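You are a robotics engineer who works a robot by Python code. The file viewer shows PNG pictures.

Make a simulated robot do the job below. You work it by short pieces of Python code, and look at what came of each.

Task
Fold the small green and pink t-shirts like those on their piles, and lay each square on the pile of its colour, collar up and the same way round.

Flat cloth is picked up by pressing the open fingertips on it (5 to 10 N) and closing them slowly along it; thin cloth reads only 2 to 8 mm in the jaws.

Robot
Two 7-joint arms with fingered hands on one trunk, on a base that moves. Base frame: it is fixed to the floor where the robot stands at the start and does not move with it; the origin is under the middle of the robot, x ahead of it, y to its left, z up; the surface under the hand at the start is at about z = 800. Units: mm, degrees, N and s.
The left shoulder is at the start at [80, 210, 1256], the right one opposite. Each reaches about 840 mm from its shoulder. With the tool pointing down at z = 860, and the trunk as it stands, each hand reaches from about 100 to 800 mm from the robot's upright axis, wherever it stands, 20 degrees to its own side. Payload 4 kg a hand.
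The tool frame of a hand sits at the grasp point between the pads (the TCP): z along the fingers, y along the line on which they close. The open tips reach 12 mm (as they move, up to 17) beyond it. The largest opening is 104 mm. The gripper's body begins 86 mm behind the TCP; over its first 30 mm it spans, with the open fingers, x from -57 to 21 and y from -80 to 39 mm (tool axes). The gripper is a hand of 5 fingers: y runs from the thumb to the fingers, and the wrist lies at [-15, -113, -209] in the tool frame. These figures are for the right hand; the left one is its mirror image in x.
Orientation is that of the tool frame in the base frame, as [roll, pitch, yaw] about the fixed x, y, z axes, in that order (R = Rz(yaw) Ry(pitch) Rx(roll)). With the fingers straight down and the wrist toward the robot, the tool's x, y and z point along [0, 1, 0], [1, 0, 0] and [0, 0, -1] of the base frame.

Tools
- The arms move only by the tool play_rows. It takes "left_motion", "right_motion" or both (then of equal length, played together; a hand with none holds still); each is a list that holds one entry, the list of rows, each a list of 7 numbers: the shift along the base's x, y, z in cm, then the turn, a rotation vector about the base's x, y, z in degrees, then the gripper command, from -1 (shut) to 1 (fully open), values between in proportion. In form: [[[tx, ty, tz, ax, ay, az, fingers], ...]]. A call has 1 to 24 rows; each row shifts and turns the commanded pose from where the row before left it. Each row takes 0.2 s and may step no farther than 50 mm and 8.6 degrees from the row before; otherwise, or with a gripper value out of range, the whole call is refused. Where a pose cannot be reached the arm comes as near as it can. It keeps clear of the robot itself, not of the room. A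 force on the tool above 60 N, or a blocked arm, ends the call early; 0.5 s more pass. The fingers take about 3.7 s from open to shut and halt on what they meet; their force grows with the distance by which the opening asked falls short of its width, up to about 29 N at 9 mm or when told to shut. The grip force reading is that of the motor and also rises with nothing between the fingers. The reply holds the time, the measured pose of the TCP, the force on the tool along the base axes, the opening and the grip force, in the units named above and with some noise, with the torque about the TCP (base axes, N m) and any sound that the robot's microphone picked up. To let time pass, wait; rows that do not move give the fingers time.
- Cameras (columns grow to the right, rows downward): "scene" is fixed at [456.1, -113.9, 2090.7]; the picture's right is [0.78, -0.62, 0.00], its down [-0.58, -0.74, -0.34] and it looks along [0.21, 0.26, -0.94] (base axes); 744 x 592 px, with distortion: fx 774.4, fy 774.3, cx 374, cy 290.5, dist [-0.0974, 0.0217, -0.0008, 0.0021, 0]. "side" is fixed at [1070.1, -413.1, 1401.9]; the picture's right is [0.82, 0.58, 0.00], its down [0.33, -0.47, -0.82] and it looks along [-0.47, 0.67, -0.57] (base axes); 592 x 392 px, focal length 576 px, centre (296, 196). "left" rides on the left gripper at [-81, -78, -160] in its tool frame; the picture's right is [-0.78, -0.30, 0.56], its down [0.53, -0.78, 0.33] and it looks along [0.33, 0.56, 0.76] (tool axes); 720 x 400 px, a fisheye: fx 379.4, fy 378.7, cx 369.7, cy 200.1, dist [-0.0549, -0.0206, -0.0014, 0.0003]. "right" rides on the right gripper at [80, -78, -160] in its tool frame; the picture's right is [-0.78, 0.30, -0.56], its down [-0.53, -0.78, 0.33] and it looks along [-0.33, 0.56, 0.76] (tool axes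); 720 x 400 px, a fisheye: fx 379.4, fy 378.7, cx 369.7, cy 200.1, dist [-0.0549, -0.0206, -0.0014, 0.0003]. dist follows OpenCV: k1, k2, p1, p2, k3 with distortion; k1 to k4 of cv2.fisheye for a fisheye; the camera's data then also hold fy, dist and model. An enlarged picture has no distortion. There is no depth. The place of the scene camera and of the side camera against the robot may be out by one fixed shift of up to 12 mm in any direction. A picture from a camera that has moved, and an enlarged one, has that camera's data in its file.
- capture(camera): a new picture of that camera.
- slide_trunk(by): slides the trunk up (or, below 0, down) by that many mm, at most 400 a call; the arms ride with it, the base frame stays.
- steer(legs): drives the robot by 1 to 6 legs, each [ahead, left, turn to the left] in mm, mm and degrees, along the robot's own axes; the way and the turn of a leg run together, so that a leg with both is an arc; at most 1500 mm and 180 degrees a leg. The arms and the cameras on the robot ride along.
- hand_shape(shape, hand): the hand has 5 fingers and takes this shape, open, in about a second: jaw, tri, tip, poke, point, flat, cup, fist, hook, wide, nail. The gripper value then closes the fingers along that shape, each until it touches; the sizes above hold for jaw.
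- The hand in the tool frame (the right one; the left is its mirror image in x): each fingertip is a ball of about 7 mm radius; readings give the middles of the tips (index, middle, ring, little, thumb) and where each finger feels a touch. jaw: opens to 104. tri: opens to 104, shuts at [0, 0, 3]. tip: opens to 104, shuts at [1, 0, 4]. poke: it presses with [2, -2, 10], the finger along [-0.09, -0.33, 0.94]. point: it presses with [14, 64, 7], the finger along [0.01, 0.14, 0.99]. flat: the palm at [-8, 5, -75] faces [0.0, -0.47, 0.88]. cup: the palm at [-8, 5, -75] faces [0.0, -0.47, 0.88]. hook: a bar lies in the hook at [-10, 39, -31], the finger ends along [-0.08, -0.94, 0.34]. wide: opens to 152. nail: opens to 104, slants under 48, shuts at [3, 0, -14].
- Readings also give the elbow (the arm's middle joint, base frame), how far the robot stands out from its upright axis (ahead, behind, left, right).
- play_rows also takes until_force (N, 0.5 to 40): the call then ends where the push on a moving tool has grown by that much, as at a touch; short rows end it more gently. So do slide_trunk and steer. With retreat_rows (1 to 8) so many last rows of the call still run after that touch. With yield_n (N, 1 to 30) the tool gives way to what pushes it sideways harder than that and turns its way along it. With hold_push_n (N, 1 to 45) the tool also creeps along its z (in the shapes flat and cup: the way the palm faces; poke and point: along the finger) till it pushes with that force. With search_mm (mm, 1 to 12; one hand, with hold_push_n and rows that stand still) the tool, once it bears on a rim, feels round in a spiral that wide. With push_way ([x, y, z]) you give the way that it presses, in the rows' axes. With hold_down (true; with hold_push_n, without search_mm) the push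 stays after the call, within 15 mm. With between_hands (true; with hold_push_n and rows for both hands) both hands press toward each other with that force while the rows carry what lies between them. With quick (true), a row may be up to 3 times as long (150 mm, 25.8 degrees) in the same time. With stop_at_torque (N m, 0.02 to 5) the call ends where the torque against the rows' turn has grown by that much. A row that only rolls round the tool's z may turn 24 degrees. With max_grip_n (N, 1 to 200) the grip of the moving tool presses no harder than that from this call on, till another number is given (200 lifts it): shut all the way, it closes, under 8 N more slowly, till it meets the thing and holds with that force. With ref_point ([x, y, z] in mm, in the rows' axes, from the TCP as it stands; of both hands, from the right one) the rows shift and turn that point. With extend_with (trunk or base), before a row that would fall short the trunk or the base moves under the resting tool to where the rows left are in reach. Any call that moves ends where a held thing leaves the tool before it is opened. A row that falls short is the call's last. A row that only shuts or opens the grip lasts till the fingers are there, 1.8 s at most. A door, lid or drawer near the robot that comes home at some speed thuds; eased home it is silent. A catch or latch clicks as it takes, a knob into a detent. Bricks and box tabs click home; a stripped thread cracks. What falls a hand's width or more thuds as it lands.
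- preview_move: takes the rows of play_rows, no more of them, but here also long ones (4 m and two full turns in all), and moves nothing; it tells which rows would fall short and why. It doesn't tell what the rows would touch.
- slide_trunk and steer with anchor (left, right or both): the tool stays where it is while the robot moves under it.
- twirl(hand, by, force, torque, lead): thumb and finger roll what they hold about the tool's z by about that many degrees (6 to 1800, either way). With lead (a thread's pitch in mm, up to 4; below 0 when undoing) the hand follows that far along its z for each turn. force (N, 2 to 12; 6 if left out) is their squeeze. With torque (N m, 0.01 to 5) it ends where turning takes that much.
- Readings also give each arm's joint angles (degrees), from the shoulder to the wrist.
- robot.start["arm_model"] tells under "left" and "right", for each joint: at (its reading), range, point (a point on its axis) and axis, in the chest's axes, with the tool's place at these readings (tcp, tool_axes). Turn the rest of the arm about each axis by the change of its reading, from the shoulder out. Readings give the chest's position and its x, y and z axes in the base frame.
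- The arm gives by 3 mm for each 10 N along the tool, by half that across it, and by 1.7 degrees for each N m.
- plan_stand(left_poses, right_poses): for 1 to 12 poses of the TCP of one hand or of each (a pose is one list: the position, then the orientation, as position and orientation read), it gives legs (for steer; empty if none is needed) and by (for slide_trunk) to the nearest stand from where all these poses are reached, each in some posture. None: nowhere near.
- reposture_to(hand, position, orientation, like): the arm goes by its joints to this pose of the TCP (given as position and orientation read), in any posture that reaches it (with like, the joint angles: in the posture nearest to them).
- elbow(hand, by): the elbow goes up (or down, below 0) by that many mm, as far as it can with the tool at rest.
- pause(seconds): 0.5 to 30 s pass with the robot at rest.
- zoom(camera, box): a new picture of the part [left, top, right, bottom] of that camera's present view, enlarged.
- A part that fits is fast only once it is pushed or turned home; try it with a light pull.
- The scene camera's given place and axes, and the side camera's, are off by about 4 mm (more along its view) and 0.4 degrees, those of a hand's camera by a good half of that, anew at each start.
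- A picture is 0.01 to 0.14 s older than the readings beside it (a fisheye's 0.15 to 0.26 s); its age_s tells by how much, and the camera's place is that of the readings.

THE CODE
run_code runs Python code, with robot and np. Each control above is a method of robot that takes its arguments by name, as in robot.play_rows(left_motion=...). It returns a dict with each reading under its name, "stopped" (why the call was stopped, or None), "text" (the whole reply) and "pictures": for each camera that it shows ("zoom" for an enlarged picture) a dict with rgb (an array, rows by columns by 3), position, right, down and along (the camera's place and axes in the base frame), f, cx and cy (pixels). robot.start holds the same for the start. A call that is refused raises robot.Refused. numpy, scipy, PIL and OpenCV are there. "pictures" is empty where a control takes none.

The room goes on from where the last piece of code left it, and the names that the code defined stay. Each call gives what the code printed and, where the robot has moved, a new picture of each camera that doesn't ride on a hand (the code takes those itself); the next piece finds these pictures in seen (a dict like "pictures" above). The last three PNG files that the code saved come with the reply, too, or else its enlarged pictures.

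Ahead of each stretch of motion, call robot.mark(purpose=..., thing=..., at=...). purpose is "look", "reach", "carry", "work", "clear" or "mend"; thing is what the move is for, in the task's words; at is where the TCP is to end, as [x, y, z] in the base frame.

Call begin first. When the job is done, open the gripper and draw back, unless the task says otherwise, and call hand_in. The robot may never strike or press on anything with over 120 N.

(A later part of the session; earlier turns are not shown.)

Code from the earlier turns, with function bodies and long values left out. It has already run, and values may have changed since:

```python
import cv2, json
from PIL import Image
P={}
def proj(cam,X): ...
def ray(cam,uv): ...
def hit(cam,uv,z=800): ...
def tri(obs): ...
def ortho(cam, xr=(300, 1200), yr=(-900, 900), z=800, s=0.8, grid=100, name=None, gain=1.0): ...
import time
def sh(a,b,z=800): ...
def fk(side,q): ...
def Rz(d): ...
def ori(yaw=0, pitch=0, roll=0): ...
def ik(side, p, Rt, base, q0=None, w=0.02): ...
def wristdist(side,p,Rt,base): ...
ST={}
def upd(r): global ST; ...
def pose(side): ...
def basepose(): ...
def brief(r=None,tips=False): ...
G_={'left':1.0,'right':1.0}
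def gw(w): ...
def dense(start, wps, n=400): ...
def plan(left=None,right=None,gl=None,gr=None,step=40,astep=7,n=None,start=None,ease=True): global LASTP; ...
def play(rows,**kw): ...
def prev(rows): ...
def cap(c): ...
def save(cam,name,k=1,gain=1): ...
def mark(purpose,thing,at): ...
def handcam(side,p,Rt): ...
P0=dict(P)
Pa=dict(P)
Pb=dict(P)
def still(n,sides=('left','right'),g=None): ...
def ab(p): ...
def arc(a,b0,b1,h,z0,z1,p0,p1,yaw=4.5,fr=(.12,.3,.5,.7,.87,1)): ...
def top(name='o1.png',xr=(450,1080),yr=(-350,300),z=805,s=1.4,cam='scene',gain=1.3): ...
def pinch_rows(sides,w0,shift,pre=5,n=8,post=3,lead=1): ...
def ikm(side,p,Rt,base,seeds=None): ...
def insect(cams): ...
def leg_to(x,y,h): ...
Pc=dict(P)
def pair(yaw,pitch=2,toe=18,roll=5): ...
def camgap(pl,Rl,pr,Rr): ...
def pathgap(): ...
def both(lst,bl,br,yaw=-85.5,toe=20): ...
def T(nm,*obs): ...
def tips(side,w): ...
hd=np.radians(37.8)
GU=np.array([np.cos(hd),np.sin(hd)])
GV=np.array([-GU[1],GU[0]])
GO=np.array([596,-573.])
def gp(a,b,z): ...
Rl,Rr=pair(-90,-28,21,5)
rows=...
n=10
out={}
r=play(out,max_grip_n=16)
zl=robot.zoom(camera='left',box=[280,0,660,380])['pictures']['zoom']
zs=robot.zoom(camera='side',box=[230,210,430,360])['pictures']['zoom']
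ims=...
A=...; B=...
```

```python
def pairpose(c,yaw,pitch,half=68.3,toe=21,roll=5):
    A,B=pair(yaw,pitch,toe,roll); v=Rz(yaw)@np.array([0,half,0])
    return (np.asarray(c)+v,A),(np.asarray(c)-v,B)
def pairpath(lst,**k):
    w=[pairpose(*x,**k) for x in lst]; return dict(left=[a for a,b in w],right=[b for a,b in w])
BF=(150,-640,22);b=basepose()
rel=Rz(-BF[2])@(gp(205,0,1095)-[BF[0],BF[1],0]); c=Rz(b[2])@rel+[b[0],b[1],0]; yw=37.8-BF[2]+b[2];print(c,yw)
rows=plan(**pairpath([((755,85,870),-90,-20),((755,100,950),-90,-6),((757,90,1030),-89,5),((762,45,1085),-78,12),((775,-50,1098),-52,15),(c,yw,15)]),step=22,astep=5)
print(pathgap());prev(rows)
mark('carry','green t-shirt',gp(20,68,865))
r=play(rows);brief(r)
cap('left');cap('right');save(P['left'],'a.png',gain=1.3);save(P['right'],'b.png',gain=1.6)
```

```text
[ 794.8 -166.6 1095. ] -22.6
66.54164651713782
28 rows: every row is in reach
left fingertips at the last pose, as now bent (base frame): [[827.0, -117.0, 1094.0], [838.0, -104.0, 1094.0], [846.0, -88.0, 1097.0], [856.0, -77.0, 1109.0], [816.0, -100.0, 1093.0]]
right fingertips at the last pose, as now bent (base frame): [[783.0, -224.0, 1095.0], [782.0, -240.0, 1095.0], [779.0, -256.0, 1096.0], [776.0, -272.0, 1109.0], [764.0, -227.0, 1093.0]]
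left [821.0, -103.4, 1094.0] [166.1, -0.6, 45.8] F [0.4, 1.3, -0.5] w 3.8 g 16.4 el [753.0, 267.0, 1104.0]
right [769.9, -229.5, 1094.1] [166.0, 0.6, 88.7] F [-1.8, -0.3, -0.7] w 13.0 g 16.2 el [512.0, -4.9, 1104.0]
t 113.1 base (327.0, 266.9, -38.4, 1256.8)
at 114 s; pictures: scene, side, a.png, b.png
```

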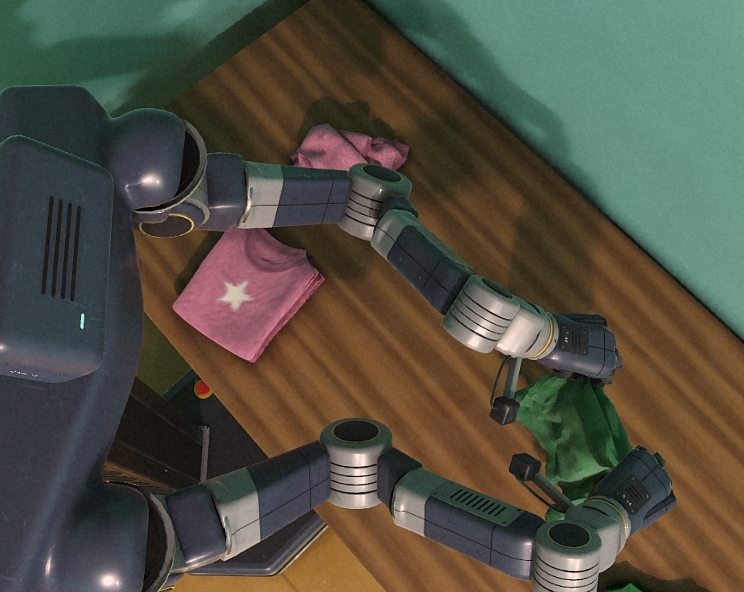

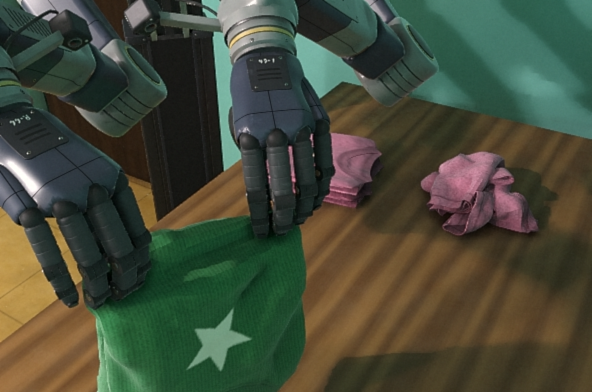

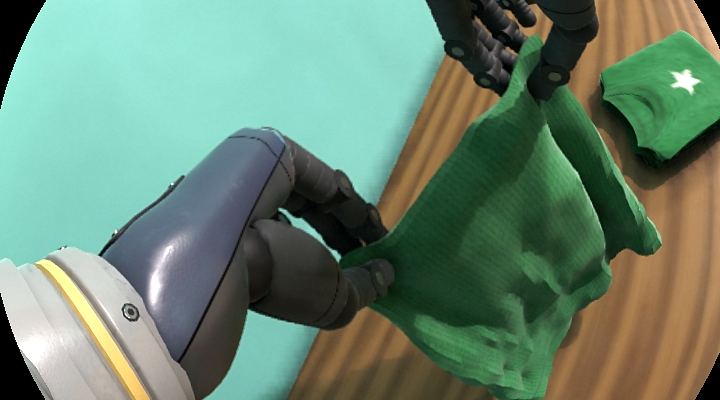

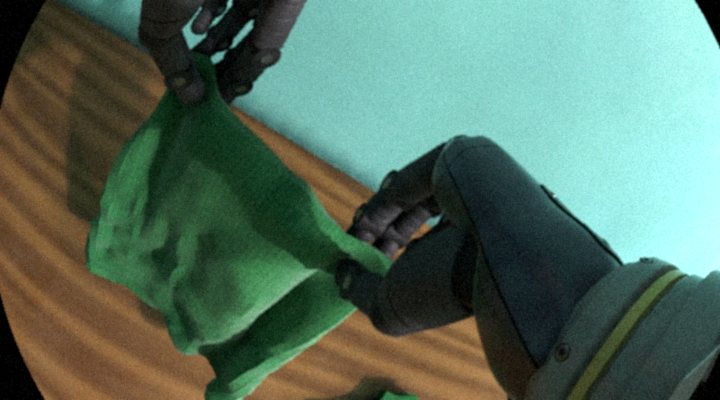

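```python
zl=robot.zoom(camera='left',box=[400,130,700,400])['pictures']['zoom'];zr=robot.zoom(camera='right',box=[60,130,360,400])['pictures']['zoom']
zc=robot.zoom(camera='scene',box=[490,350,660,530])['pictures']['zoom']
save(zl,'a.png',gain=1.4);save(zr,'b.png',gain=1.7);save(zc,'c.png',gain=1.5)
```

```text
at 114 s; pictures: a.png, b.png, c.png
```

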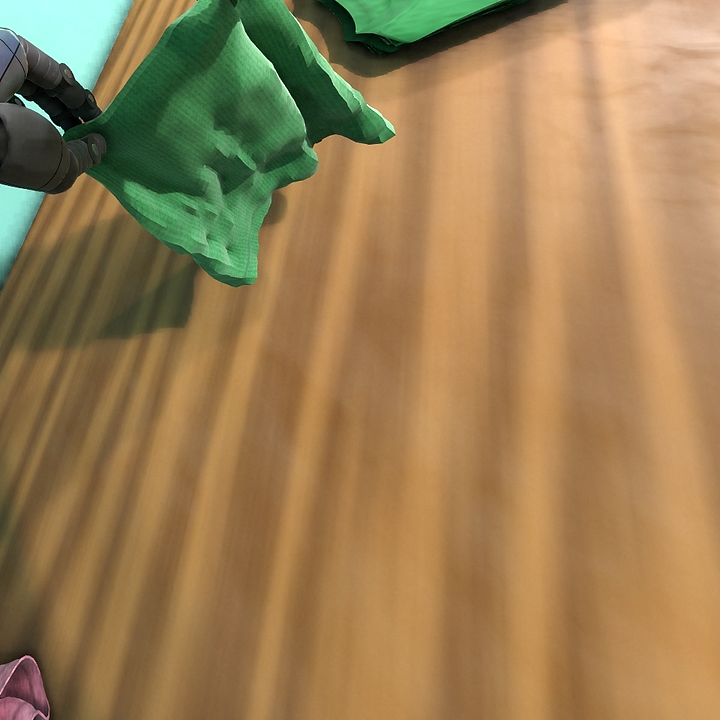

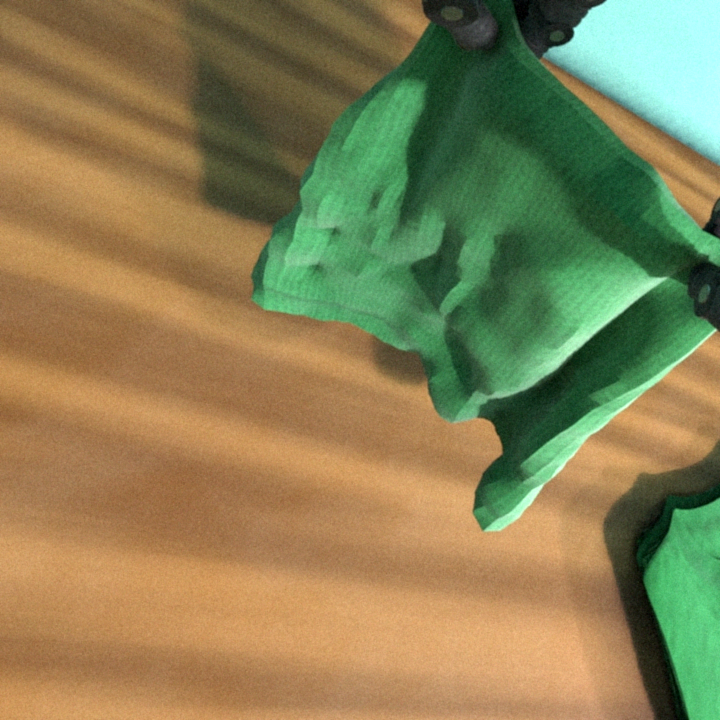

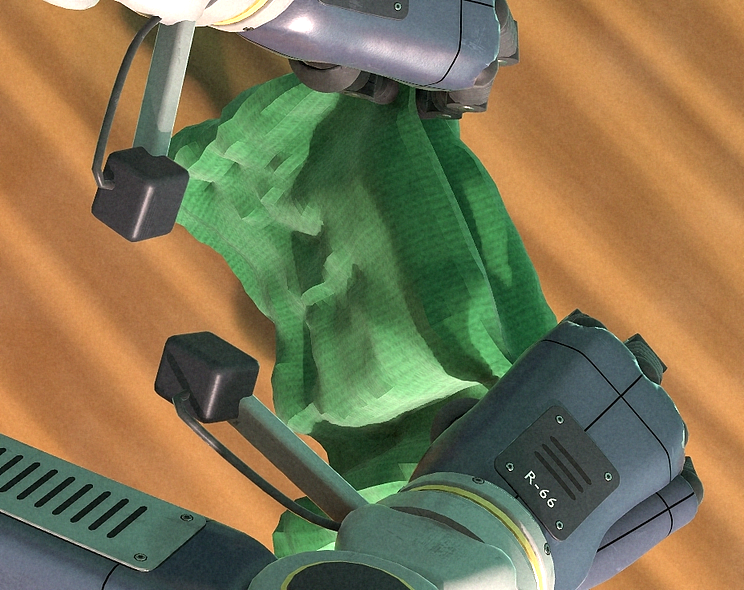

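```python
cen=(pose('left')[0]+pose('right')[0])/2
for nm,a,b in[('L',(250,284),(258,305)),('M',(314,175),(452,420)),('R',(394,135),(490,530))]:
    X,e=tri([(zl,a),(zr,b)]);print(nm,X,Rz(22.6)@(X-cen),e)
lg=leg_to(*BF);print(lg)
r=upd(robot.steer(legs=[lg]));brief(r)
time.sleep(1)
cap('left');cap('right');save(P['left'],'a.png',gain=1.3);save(P['right'],'b.png',gain=1.6)
def gab(p): d=np.asarray(p)[:2]-GO; return np.array([d@GU,d@GV])
print(gab(pose('left')[0]),gab(pose('right')[0]))
```

```text
L [784.5 -60.8 823.3] [ -50.7   93.3 -270.8] [np.float64(2.0322311282767815), np.float64(2.0322311282767416)]
M [ 759.7 -199.3  817. ] [ -20.4  -44.1 -277. ] [np.float64(0.9872955650782537), np.float64(0.9872955650781647)]
R [ 701.3 -242.7  865.6] [ -57.6 -106.6 -228.4] [np.float64(0.5502048947569392), np.float64(0.5502048947567911)]
[-48.033665533228, -967.0328454100546, 60.400000000000006]
left [715.9, -392.5, 1094.1] [166.1, -0.6, 106.7] F [-0.9, -0.1, 1.1] w 3.7 g 15.8 el [359.0, -271.0, 1105.0]
right [801.1, -498.4, 1094.3] [166.0, 0.5, 149.7] F [0.7, -0.8, -0.9] w 11.8 g 16.7 el [479.0, -614.0, 1105.0]
t 119.8 base (152.2, -647.7, 22.6, 1256.8)
[205.4  69.1] [207.8 -66.8]
at 120 s; pictures: scene, side, a.png, b.png
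```

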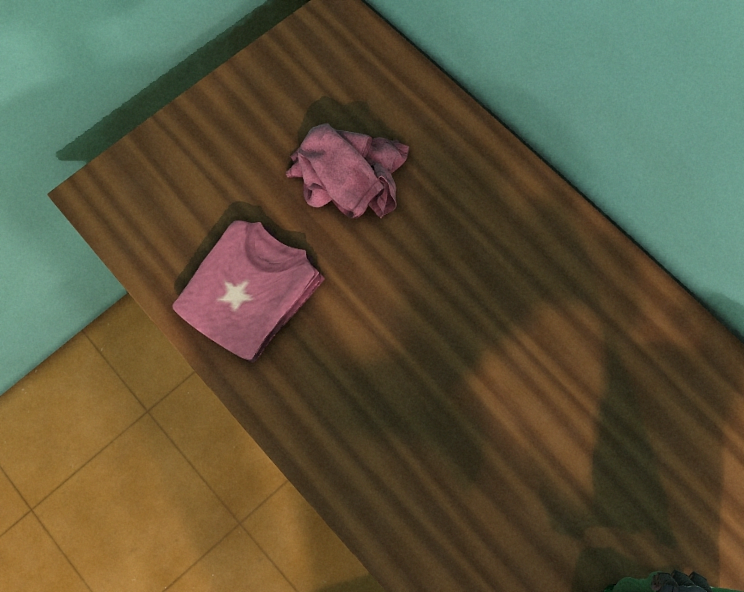

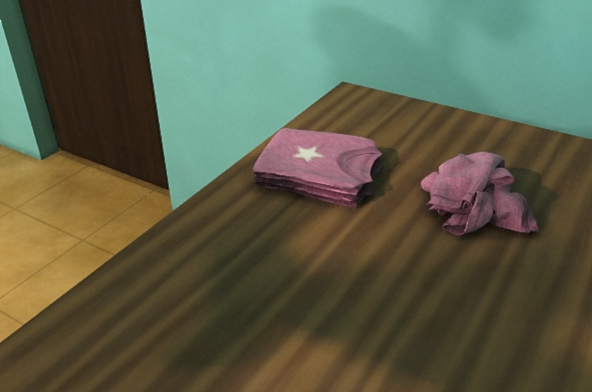

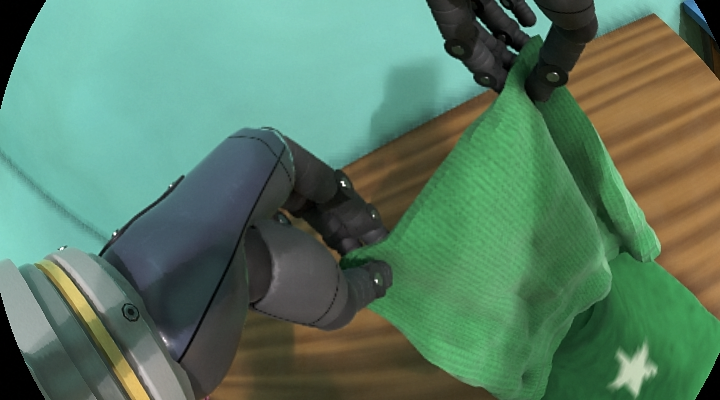

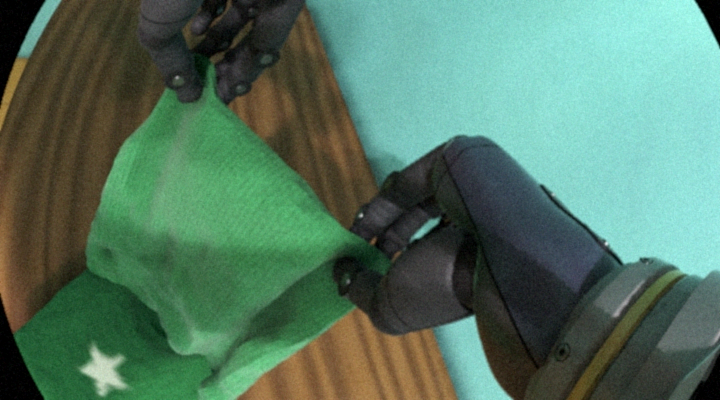

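```python
zl=robot.zoom(camera='left',box=[480,190,690,400])['pictures']['zoom'];zr=robot.zoom(camera='right',box=[60,200,260,400])['pictures']['zoom']
zc=robot.zoom(camera='scene',box=[590,510,730,592])['pictures']['zoom']
save(zl,'a.png',gain=1.4);save(zr,'b.png',gain=1.7);save(zc,'c.png',gain=2.5)
print(tri([(P['left'],(633,368)),(P['right'],(103,368))]))
print(hit(P['left'],(633,368),835),hit(P['right'],(103,368),835))
```

```text
(array([ 668.8, -514.5,  843. ]), [np.float64(1.5513458450034292), np.float64(1.5513458450034905)])
[ 670.8 -513.7  835. ] [ 667.5 -514.7  835. ]
at 120 s; pictures: a.png, b.png, c.png
```

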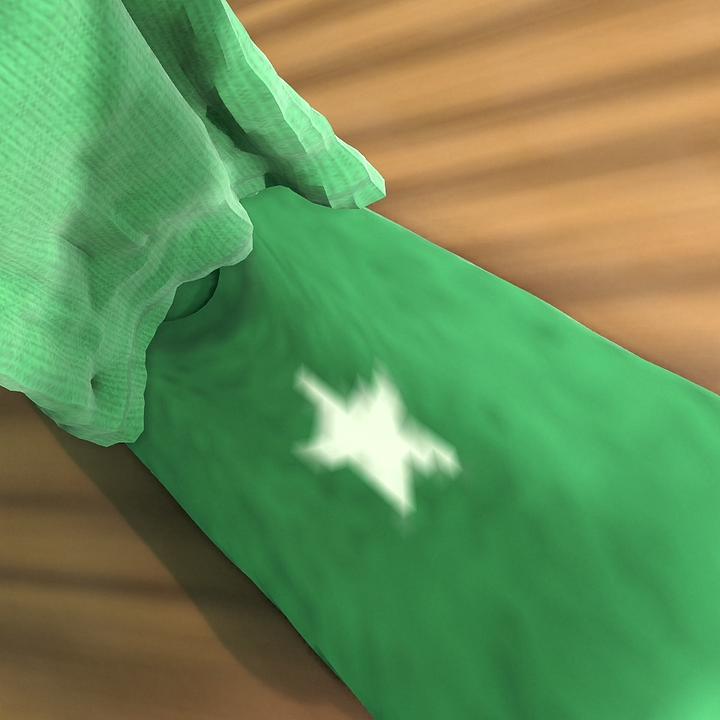

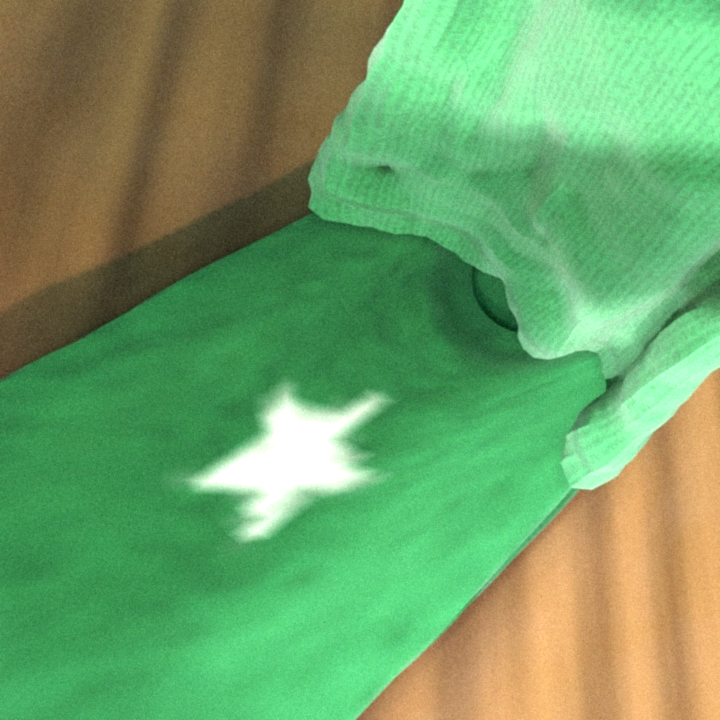

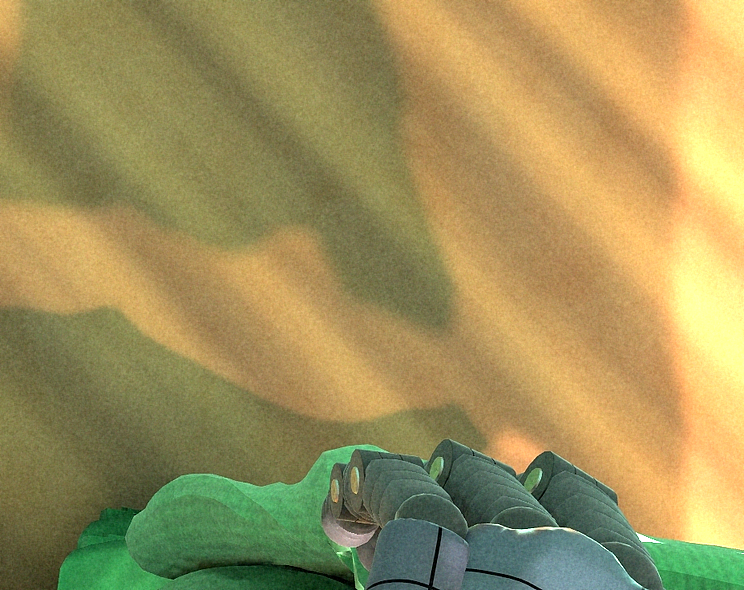

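```python
for nm,a,b in[('L',(133,442),(322,219)),('M',(250,255),(527,353)),('R',(384,197),(580,488)),('R2',(362,208),(562,465)),('star',(298,370),(290,385)),('star2',(408,515),(192,483))]:
    X,e=tri([(zl,a),(zr,b)]);print(nm,X,gab(X),np.round(e,1))
print('pile edges',[gab(hit(zl,uv,833)).round() for uv in[(135,450),(365,712),(370,208),(715,390)]],[gab(hit(zr,uv,833)).round() for uv in[(310,215),(5,378),(570,495),(362,715)]])
```

```text
L [ 662.  -402.4  811.3] [156.7  94.3] [1.9 1.9]
M [ 745.3 -498.1  876.8] [163.9 -32.3] [1.2 1.2]
R [ 770.1 -562.   866.3] [144.3 -98. ] [0.1 0.1]
R2 [ 758.7 -549.9  884.1] [142.7 -81.5] [0.9 0.9]
star [ 669.7 -505.3  967.1] [99.7  8.3] [7.6 7.6]
star2 [ 637.  -517.4  813.6] [66.5 18.8] [0.5 0.5]
pile edges [array([151.,  94.]), array([39., 94.]), array([ 152., -101.]), array([ 38., -97.])] [array([148.,  92.]), array([53., 89.]), array([ 146., -102.]), array([ 56., -97.])]
at 120 s; pictures: none, as the robot has not moved
```

```python
rows=plan(**pairpath([(gp(285,-1,1098),37.8,15),(gp(305,-1,1066),37.8,15),(gp(228,-1,1040),37.8,17),(gp(150,-1,1024),37.8,20),(gp(85,-1,986),37.8,23)]),step=20)
print(pathgap());prev(rows)
mark('carry','green t-shirt',gp(20,68,865))
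r=play(rows);brief(r)
cap('left');cap('right');save(P['left'],'a.png',gain=1.3);save(P['right'],'b.png',gain=1.6)
zc=robot.zoom(camera='scene',box=[590,510,730,592])['pictures']['zoom'];save(zc,'c.png',gain=2)
```

```text
66.61085818975094
20 rows: every row is in reach
left fingertips at the last pose, as now bent (base frame): [[634.0, -470.0, 986.0], [630.0, -454.0, 986.0], [617.0, -440.0, 989.0], [610.0, -427.0, 1002.0], [616.0, -468.0, 983.0]]
right fingertips at the last pose, as now bent (base frame): [[707.0, -560.0, 988.0], [721.0, -571.0, 989.0], [732.0, -583.0, 991.0], [744.0, -593.0, 1004.0], [699.0, -576.0, 985.0]]
left [621.1, -468.0, 985.9] [159.0, -3.5, 106.6] F [-0.7, 0.0, 1.4] w 3.7 g 15.9 el [272.0, -307.0, 1008.0]
right [705.8, -575.5, 986.1] [158.6, 3.4, 148.8] F [0.4, 0.7, 1.0] w 11.8 g 15.8 el [360.0, -687.0, 987.0]
t 124.9 base (152.3, -647.7, 22.6, 1257.3)
at 125 s; pictures: scene, side, a.png, b.png, c.png
```

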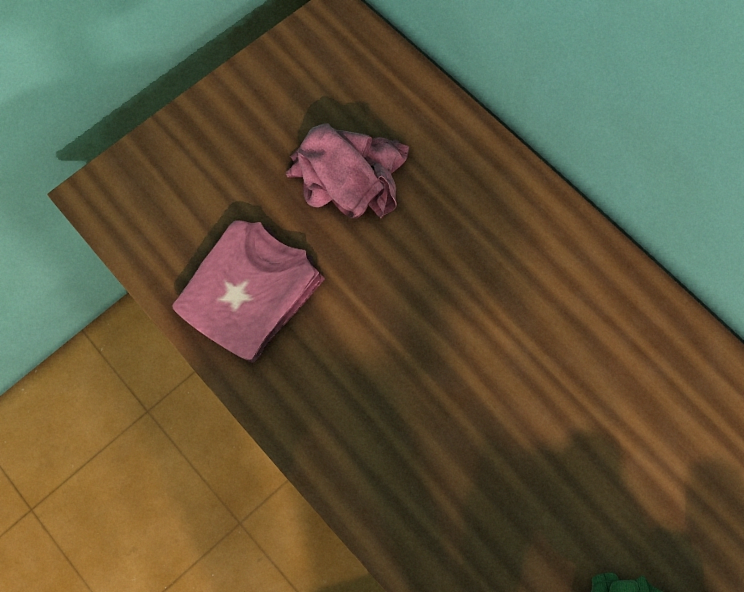

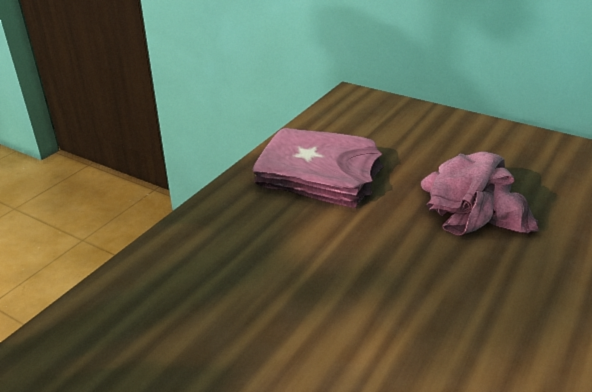

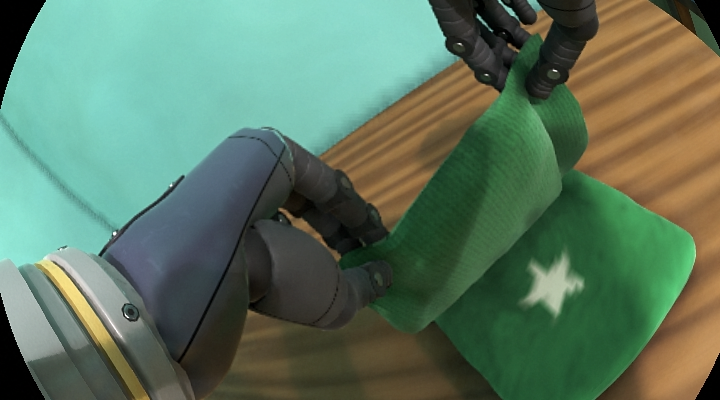

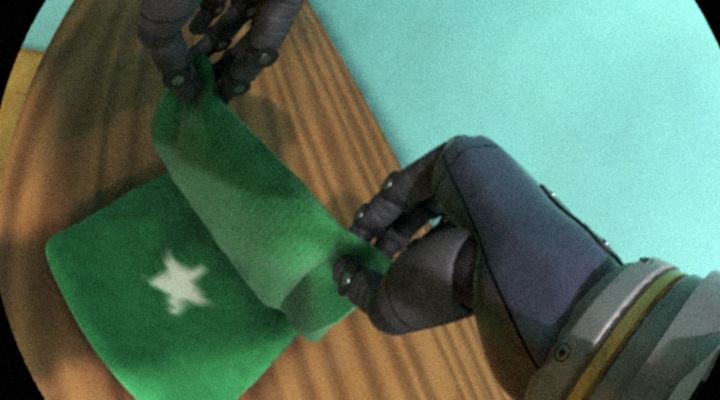

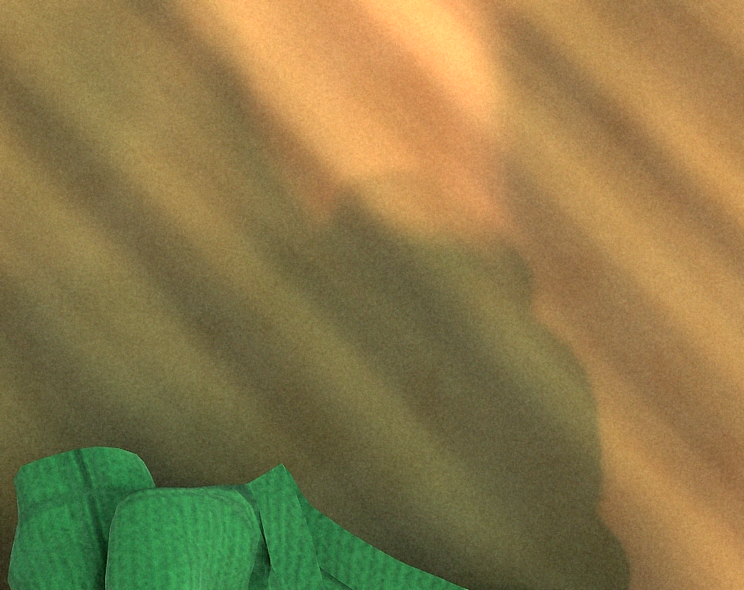

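```python
for nm,uv,z in[('hem corner',(18,462),825),('hem flap',(135,453),825),('shoulder',(115,497),850),('collar tip',(283,465),845)]: print(nm,gab(hit(zc,uv,z)).round())
print('pile bottom',[gab(hit(P['left'],uv,835)).round() for uv in[(694,245),(655,335),(605,392),(495,392),(440,328),(640,205),(575,171)]],[gab(hit(P['right'],uv,835)).round() for uv in[(48,248),(85,325),(130,395),(100,212),(165,175),(240,395),(293,338)]])
print(tri([(P['left'],(553,284)),(P['right'],(180,283))]))
```

```text
hem corner [231. 113.]
hem flap [242.  78.]
shoulder [227.  90.]
collar tip [248.  41.]
pile bottom [array([ -1., -89.]), array([-13., -16.]), array([-9., 35.]), array([61., 93.]), array([151.,  95.]), array([ 66., -96.]), array([148., -98.])] [array([ 1., 84.]), array([-6., 20.]), array([-14., -36.]), array([63., 88.]), array([148.,  92.]), array([ 57., -94.]), array([138., -99.])]
(array([ 666.1, -517.3,  835.7]), [np.float64(1.5351075697231247), np.float64(1.5351075697230516)])
at 125 s; pictures: none, as the robot has not moved
```

```python
rows=plan(**pairpath([(gp(45,-2,945),37.8,26),(gp(18,-2,897),37.8,28),(gp(9,-2,864),37.8,30)]),step=16)
prev(rows)
r=play(rows);brief(r)
zc=robot.zoom(camera='scene',box=[590,510,730,592])['pictures']['zoom'];save(zc,'c.png',gain=2)
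cap('left');cap('right');save(P['left'],'a.png',gain=1.3);save(P['right'],'b.png',gain=1.6)
```

```text
11 rows: every row is in reach
left fingertips at the last pose, as now bent (base frame): [[575.0, -517.0, 866.0], [571.0, -501.0, 866.0], [558.0, -487.0, 868.0], [550.0, -475.0, 882.0], [558.0, -515.0, 861.0]]
right fingertips at the last pose, as now bent (base frame): [[648.0, -608.0, 867.0], [661.0, -618.0, 869.0], [672.0, -631.0, 871.0], [682.0, -642.0, 884.0], [640.0, -624.0, 862.0]]
left [562.8, -515.4, 864.7] [151.9, -5.9, 106.9] F [-1.6, -1.8, 1.9] w 3.7 g 15.6 el [183.0, -339.0, 970.0]
right [645.3, -623.6, 864.7] [152.0, 6.0, 148.9] F [0.7, -1.4, 2.5] w 6.9 g 15.6 el [261.0, -896.0, 974.0]
t 128.0 base (152.3, -647.8, 22.6, 1257.3)
at 128 s; pictures: scene, side, c.png, a.png, b.png
```

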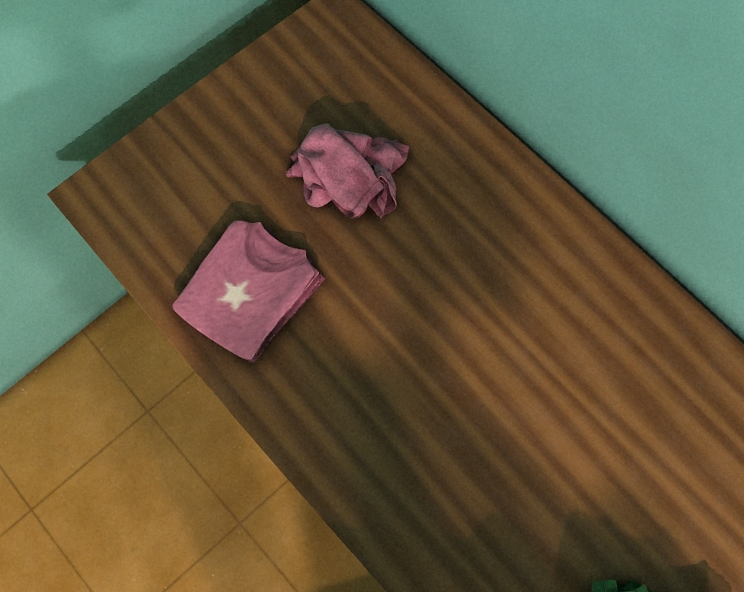

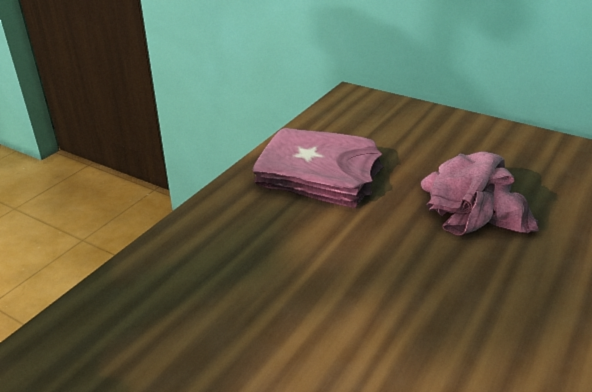

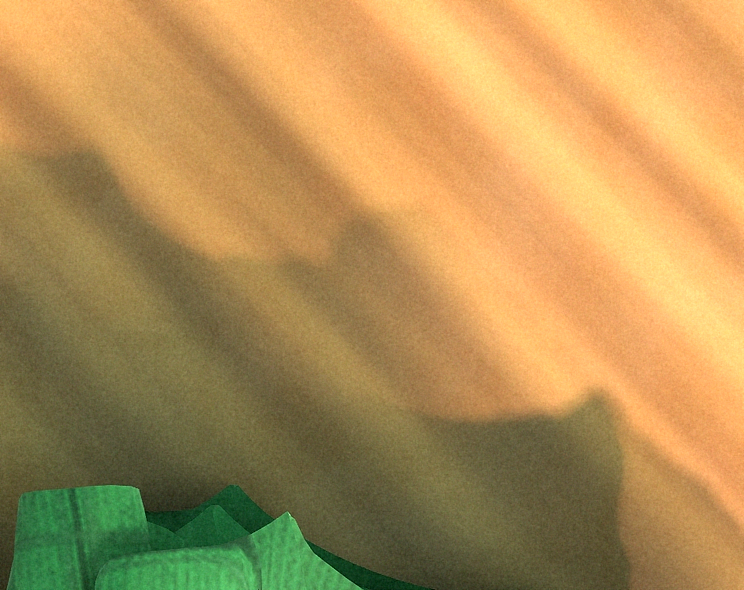

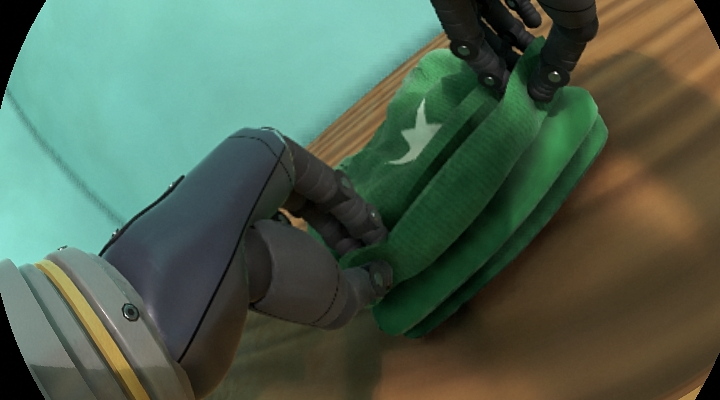

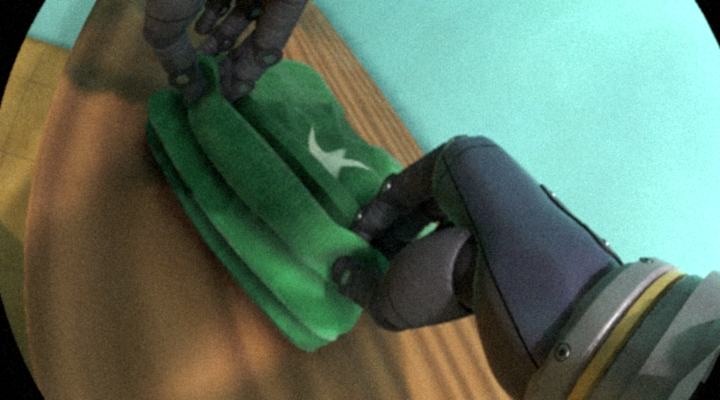

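```python
for nm,uv,z in[('hem corner',(20,492),832),('hem flap',(138,488),832),('shoulder',(102,563),855),('collar tip',(290,513),848),('pile collar',(216,505),830)]: print(nm,gab(hit(zc,uv,z)).round())
mark('clear','green t-shirt',gp(-30,68,960))
rows=plan(**pairpath([(gp(3,-2,864),37.8,27)]),gl=lambda f:gw(8+36*f),gr=lambda f:gw(8+36*f),n=7,ease=False)
r=play(rows)
rows=plan(**pairpath([(gp(-25,-2,885),37.8,18),(gp(-20,-2,940),37.8,3),(gp(10,-2,985),37.8,-12)],half=72),gl=gw(50),gr=gw(50),step=25)
r=play(rows);brief(r)
cap('left');cap('right');save(P['left'],'a.png',gain=1.3);save(P['right'],'b.png',gain=1.6)
zc=robot.zoom(camera='scene',box=[590,510,730,592])['pictures']['zoom'];save(zc,'c.png',gain=2)
```

```text
hem corner [222. 113.]
hem flap [232.  78.]
shoulder [208.  92.]
collar tip [235.  38.]
pile collar [233.  54.]
left [560.8, -512.4, 985.0] [-168.8, 9.1, 108.1] F [-2.2, 1.4, -0.3] w 49.0 g 0.1 el [305.0, -325.0, 1020.0]
right [648.8, -625.2, 985.3] [-168.6, -9.5, 147.3] F [-0.5, 0.0, -1.6] w 48.0 g 0.0 el [410.0, -578.0, 1092.0]
t 132.4 base (152.3, -647.8, 22.6, 1256.6)
at 132 s; pictures: scene, side, a.png, b.png, c.png
```

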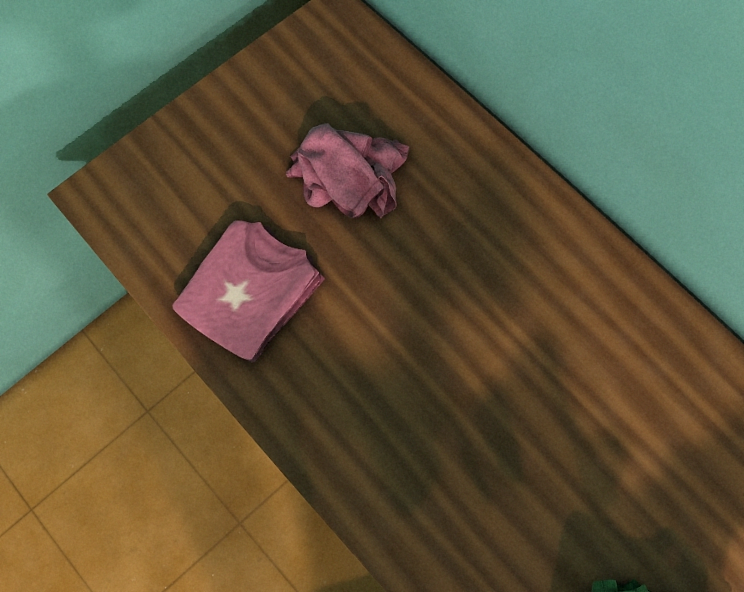

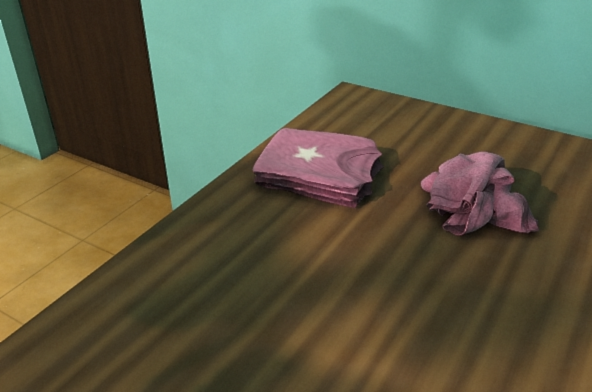

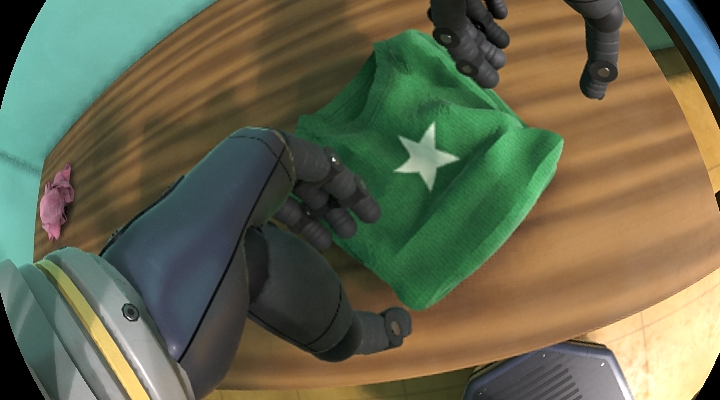

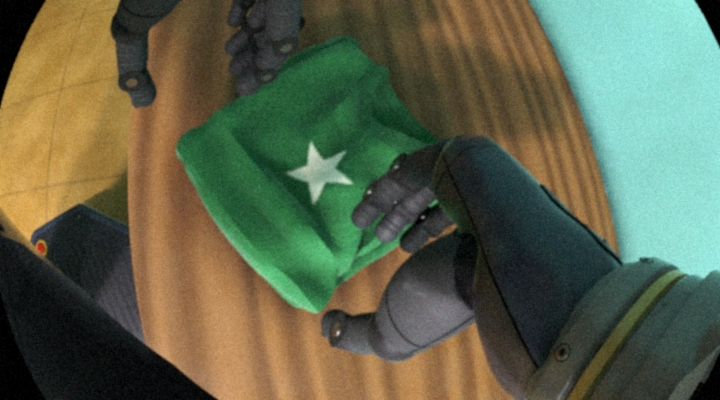

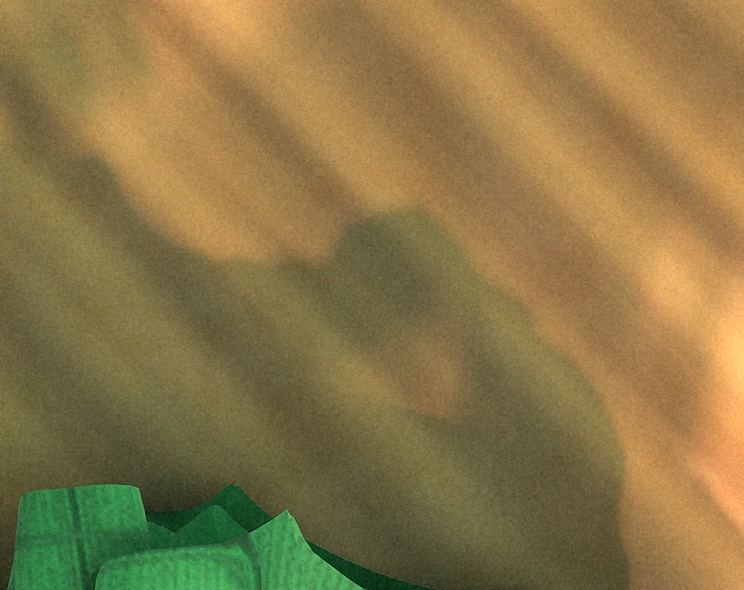

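```python
zl=robot.zoom(camera='left',box=[280,15,580,315])['pictures']['zoom'];zr=robot.zoom(camera='right',box=[160,20,460,320])['pictures']['zoom']
pileG=[(0,90),(-10,0),(-2,-92),(207,-97),(230,-51),(220,0),(232,52),(207,94),(0,90)]
def overlay(cam,pts,name,gain=1.4):
    im=np.clip(cam['rgb']*float(gain),0,255).astype(np.uint8).copy()
    uv=proj(cam,pts).round().astype(np.int32);cv2.polylines(im,[uv],False,(255,0,0),1);Image.fromarray(im).save(name)
overlay(zl,[gp(a,b,860) for a,b in pileG],'a.png');overlay(zr,[gp(a,b,860) for a,b in pileG],'b.png',1.7)
```

```text
at 132 s; pictures: a.png, b.png
```

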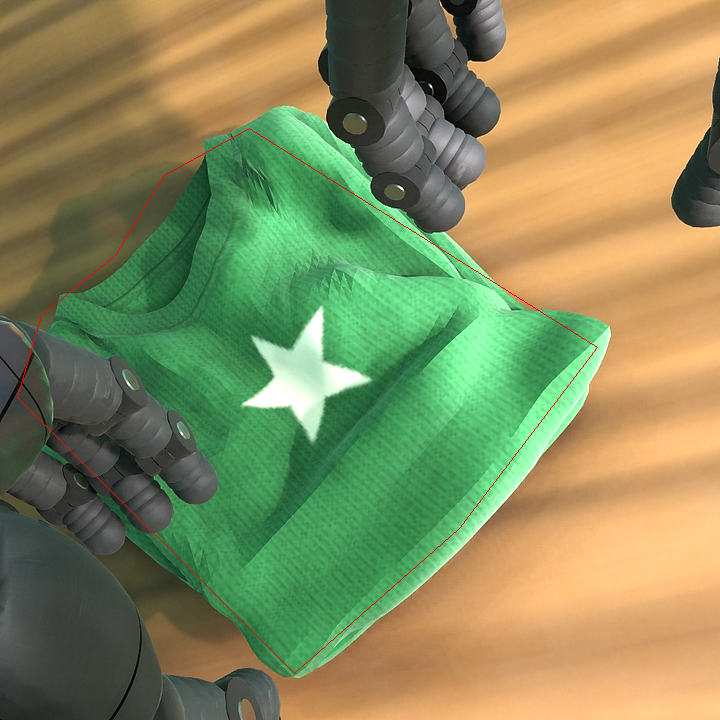

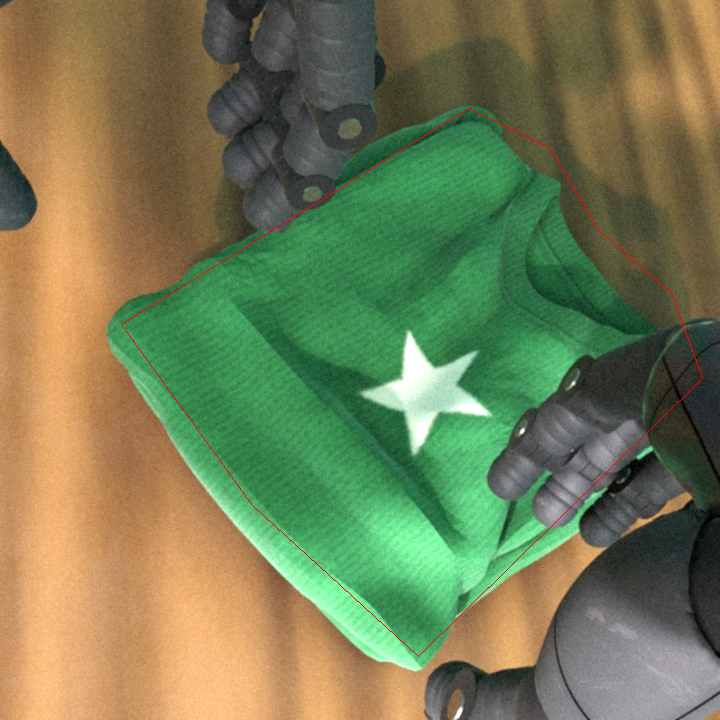

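```python
def TG(nm,*obs):
    X,e=tri(list(obs));print(nm,'z',round(X[2]),'ab',gab(X).round(),'err',np.round(max(e),1));return X
TG('star1',(zl,(322,307)),(zr,(492,414)));TG('star2',(zl,(372,379)),(zr,(414,455)));TG('star3',(zl,(313,443)),(zr,(359,394)));TG('star4',(zl,(242,404)),(zr,(408,330)));TG('star5',(zl,(250,337)),(zr,(479,350)))
TG('corner L',(zl,(295,677)),(zr,(109,332)));TG('corner R',(zl,(609,327)),(zr,(418,668)))
TG('collar L',(zl,(61,294)),(zr,(559,182)));TG('ridge L',(zl,(240,568)),(zr,(228,296)));TG('ridge R',(zl,(483,310)),(zr,(458,560)))
# dense stereo by plane sweep
def sweep(cA,cB,xr,yr,zs_,s=1.0,win=15):
    best=None
    for z in zs_:
        a=cv2.cvtColor(ortho(cA,xr,yr,z,s,0),cv2.COLOR_RGB2GRAY).astype(np.float32);b=cv2.cvtColor(ortho(cB,xr,yr,z,s,0),cv2.COLOR_RGB2GRAY).astype(np.float32)
        a=cv2.GaussianBlur(a,(0,0),1.2)-cv2.GaussianBlur(a,(0,0),8);b=cv2.GaussianBlur(b,(0,0),1.2)-cv2.GaussianBlur(b,(0,0),8)
        f=lambda x:cv2.GaussianBlur(x,(0,0),win/2)
        n=f(a*b)/np.sqrt(f(a*a)*f(b*b)+1e-6)
        if best is None: best=n;Z=np.full_like(n,z)
        m=n>best;best[m]=n[m];Z[m]=z
    return Z,best
Z,q=sweep(zl,zr,(520,840),(-670,-350),np.arange(800,910,2),win=20)
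for a in range(210,-1,-21):
    print(a,[ (int(Z[int(840-gp(a,b,0)[0]),int(-350-gp(a,b,0)[1])]) if q[int(840-gp(a,b,0)[0]),int(-350-gp(a,b,0)[1])]>.6 else 0) for b in range(80,-81,-20)])
```

```text
star1 z 878 ab [ 92. -37.] err 2.4
star2 z 863 ab [ 57. -27.] err 2.5
star3 z 855 ab [60. 10.] err 3.0
star4 z 866 ab [95. 18.] err 3.1
star5 z 862 ab [118.  -9.] err 2.9
corner L z 856 ab [-3. 92.] err 2.2
corner R z 882 ab [ -6. -92.] err 2.3
collar L z 859 ab [227.  35.] err 3.7
ridge L z 872 ab [41. 73.] err 3.3
ridge R z 880 ab [ 35. -73.] err 2.5
210 [0, 0, 0, 0, 0, 816, 0, 0, 0]
189 [0, 0, 862, 0, 0, 0, 0, 0, 0]
168 [0, 0, 0, 0, 0, 0, 0, 0, 0]
147 [0, 0, 0, 874, 0, 0, 0, 0, 0]
126 [0, 0, 0, 878, 0, 0, 0, 0, 0]
105 [0, 0, 0, 0, 0, 0, 0, 0, 0]
84 [0, 0, 0, 0, 0, 0, 0, 0, 0]
63 [0, 0, 0, 0, 0, 0, 0, 0, 0]
42 [0, 0, 0, 0, 0, 0, 0, 800, 0]
21 [0, 0, 0, 828, 818, 880, 866, 842, 826]
0 [0, 0, 908, 908, 0, 0, 0, 0, 0]
at 132 s; pictures: none, as the robot has not moved
```

```python
mark('work','green t-shirt',gp(100,-48,810))
r=upd(robot.hand_shape(shape='flat',hand='right'));brief(r,True)
nrm=np.array([0,-.47,.88]);palm=np.array([-8,5,-75.])
print([(round((np.array(t)-palm)@nrm),round((np.array(t)-palm)@[0,.88,.47]),t[0]) for t in ST['right_fingertips']])
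def palmpose(a,b,z,yaw=37.8,f=gp): 
    Rt=ori(yaw,28.1); return (f(a,b,z)-Rt@palm,Rt)
rows=plan(right=[palmpose(48,-50,930),palmpose(48,-50,885)],left=[(gp(60,230,1020),ori(25,0)),(gp(70,270,1030),ori(22,0))])
prev(rows)
```

```text
left [561.1, -511.8, 984.6] [-168.9, 9.1, 108.1] F [-2.2, 1.1, 0.1] w 49.0 g 0.1 el [305.0, -325.0, 1019.0]
    [[-5.6, 32.2, 3.5], [11.2, 32.5, 4.3], [27.2, 32.4, 1.8], [42.8, 33.8, -11.9], [-0.5, -32.9, 2.9]] [3.3, 40.3, -49.8, 103.6, 19.5, -103.6, 53.1]
right [649.2, -624.7, 984.8] [-168.6, -9.4, 147.3] F [-0.4, 0.0, -1.5] w 96.0 g 0.0 el [410.0, -578.0, 1091.0]
    [[11.1, 92.2, -19.5], [-11.0, 99.9, -14.3], [-32.2, 94.9, -20.8], [-54.6, 70.8, -31.0], [46.7, 53.6, -47.0]] [-38.8, 57.8, 70.5, 98.4, -29.3, -113.7, -69.3]
t 133.3 base (152.3, -647.7, 22.6, 1256.5)
[(8, 103, 11.1), (9, 112, -11.0), (5, 105, -32.2), (8, 79, -54.6), (2, 56, 46.7)]
10 rows: every row is in reach
left fingertips at the last pose, as now bent (base frame): [[518.0, -311.0, 1026.0], [511.0, -295.0, 1026.0], [505.0, -280.0, 1029.0], [501.0, -265.0, 1042.0], [455.0, -330.0, 1027.0]]
right fingertips at the last pose, as now bent (base frame): [[734.0, -505.0, 878.0], [755.0, -517.0, 876.0], [762.0, -538.0, 880.0], [755.0, -571.0, 878.0], [675.0, -506.0, 885.0]]
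at 133 s; pictures: scene, side
```

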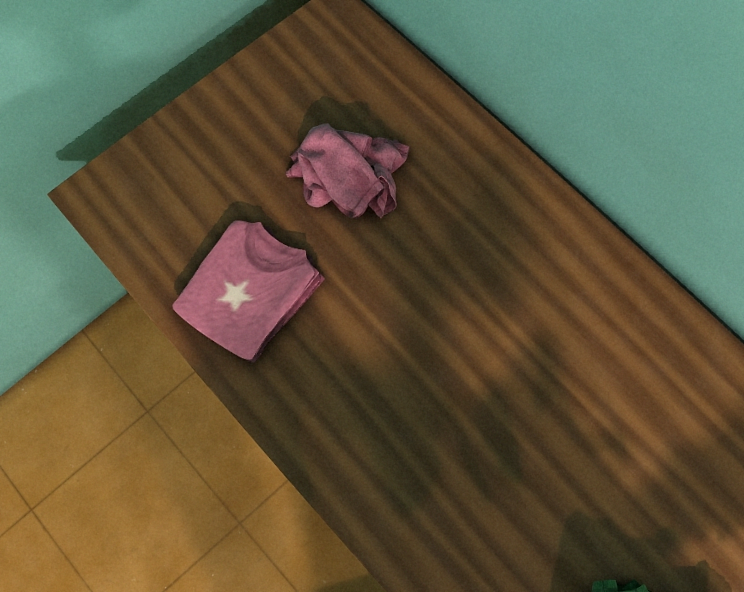

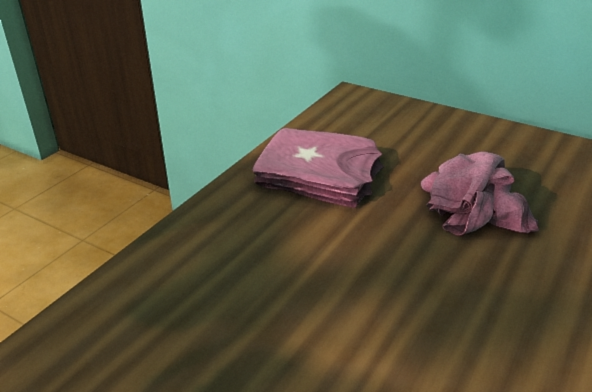

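```python
G_['right']=1.0
def palmpose(a,b,z,yaw=37.8,f=gp): 
    Rt=ori(yaw,32); return (f(a,b,z)-Rt@palm,Rt)
rows=plan(right=[palmpose(42,-52,945),palmpose(42,-52,890)],left=[(gp(50,180,1000),ori(8,0)),(gp(60,215,1000),ori(0,0))])
r=play(rows);brief(r)
r=play({'right_motion':[[[0,0,-.5,0,0,0,1]]*12]},until_force=10);brief(r)
cap('left');save(P['left'],'a.png',gain=1.3)
p,Rt=pose('right');print('palm',p+Rt@palm)
```

```text
left [511.4, -366.8, 999.5] [-179.8, 0.1, 90.2] F [-2.1, -0.6, 0.5] w 49.0 g 0.0 el [200.0, -288.0, 992.0]
right [683.9, -560.3, 824.9] [148.3, -0.1, 128.0] F [0.5, 0.5, -0.8] w 0.0 g 0.1 el [246.0, -632.0, 1020.0]
t 136.4 base (152.3, -647.7, 22.6, 1256.7)
STOPPED stopped in row 9 (right hand): the force on the tool changed by as much as was asked; the commanded pose now lies on the row's line, as far along as the tool got
STOPPED stopped in row 9 (right hand): the force on the tool changed by as much as was asked; the commanded pose now lies on the row's line, as far along as the tool got
left [511.5, -366.8, 999.5] [-179.8, 0.1, 90.2] F [-2.6, -1.5, -0.1] w 49.0 g 0.2 el [201.0, -288.0, 992.0]
right [683.7, -560.7, 794.1] [148.5, -0.3, 128.0] F [1.9, -0.2, 2.9] w 0.0 g 0.0 el [251.0, -643.0, 1011.0]
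t 138.6 base (152.3, -647.7, 22.6, 1256.6)
palm [ 661.3 -588.8  860.6]
at 139 s; pictures: scene, side, a.png
```

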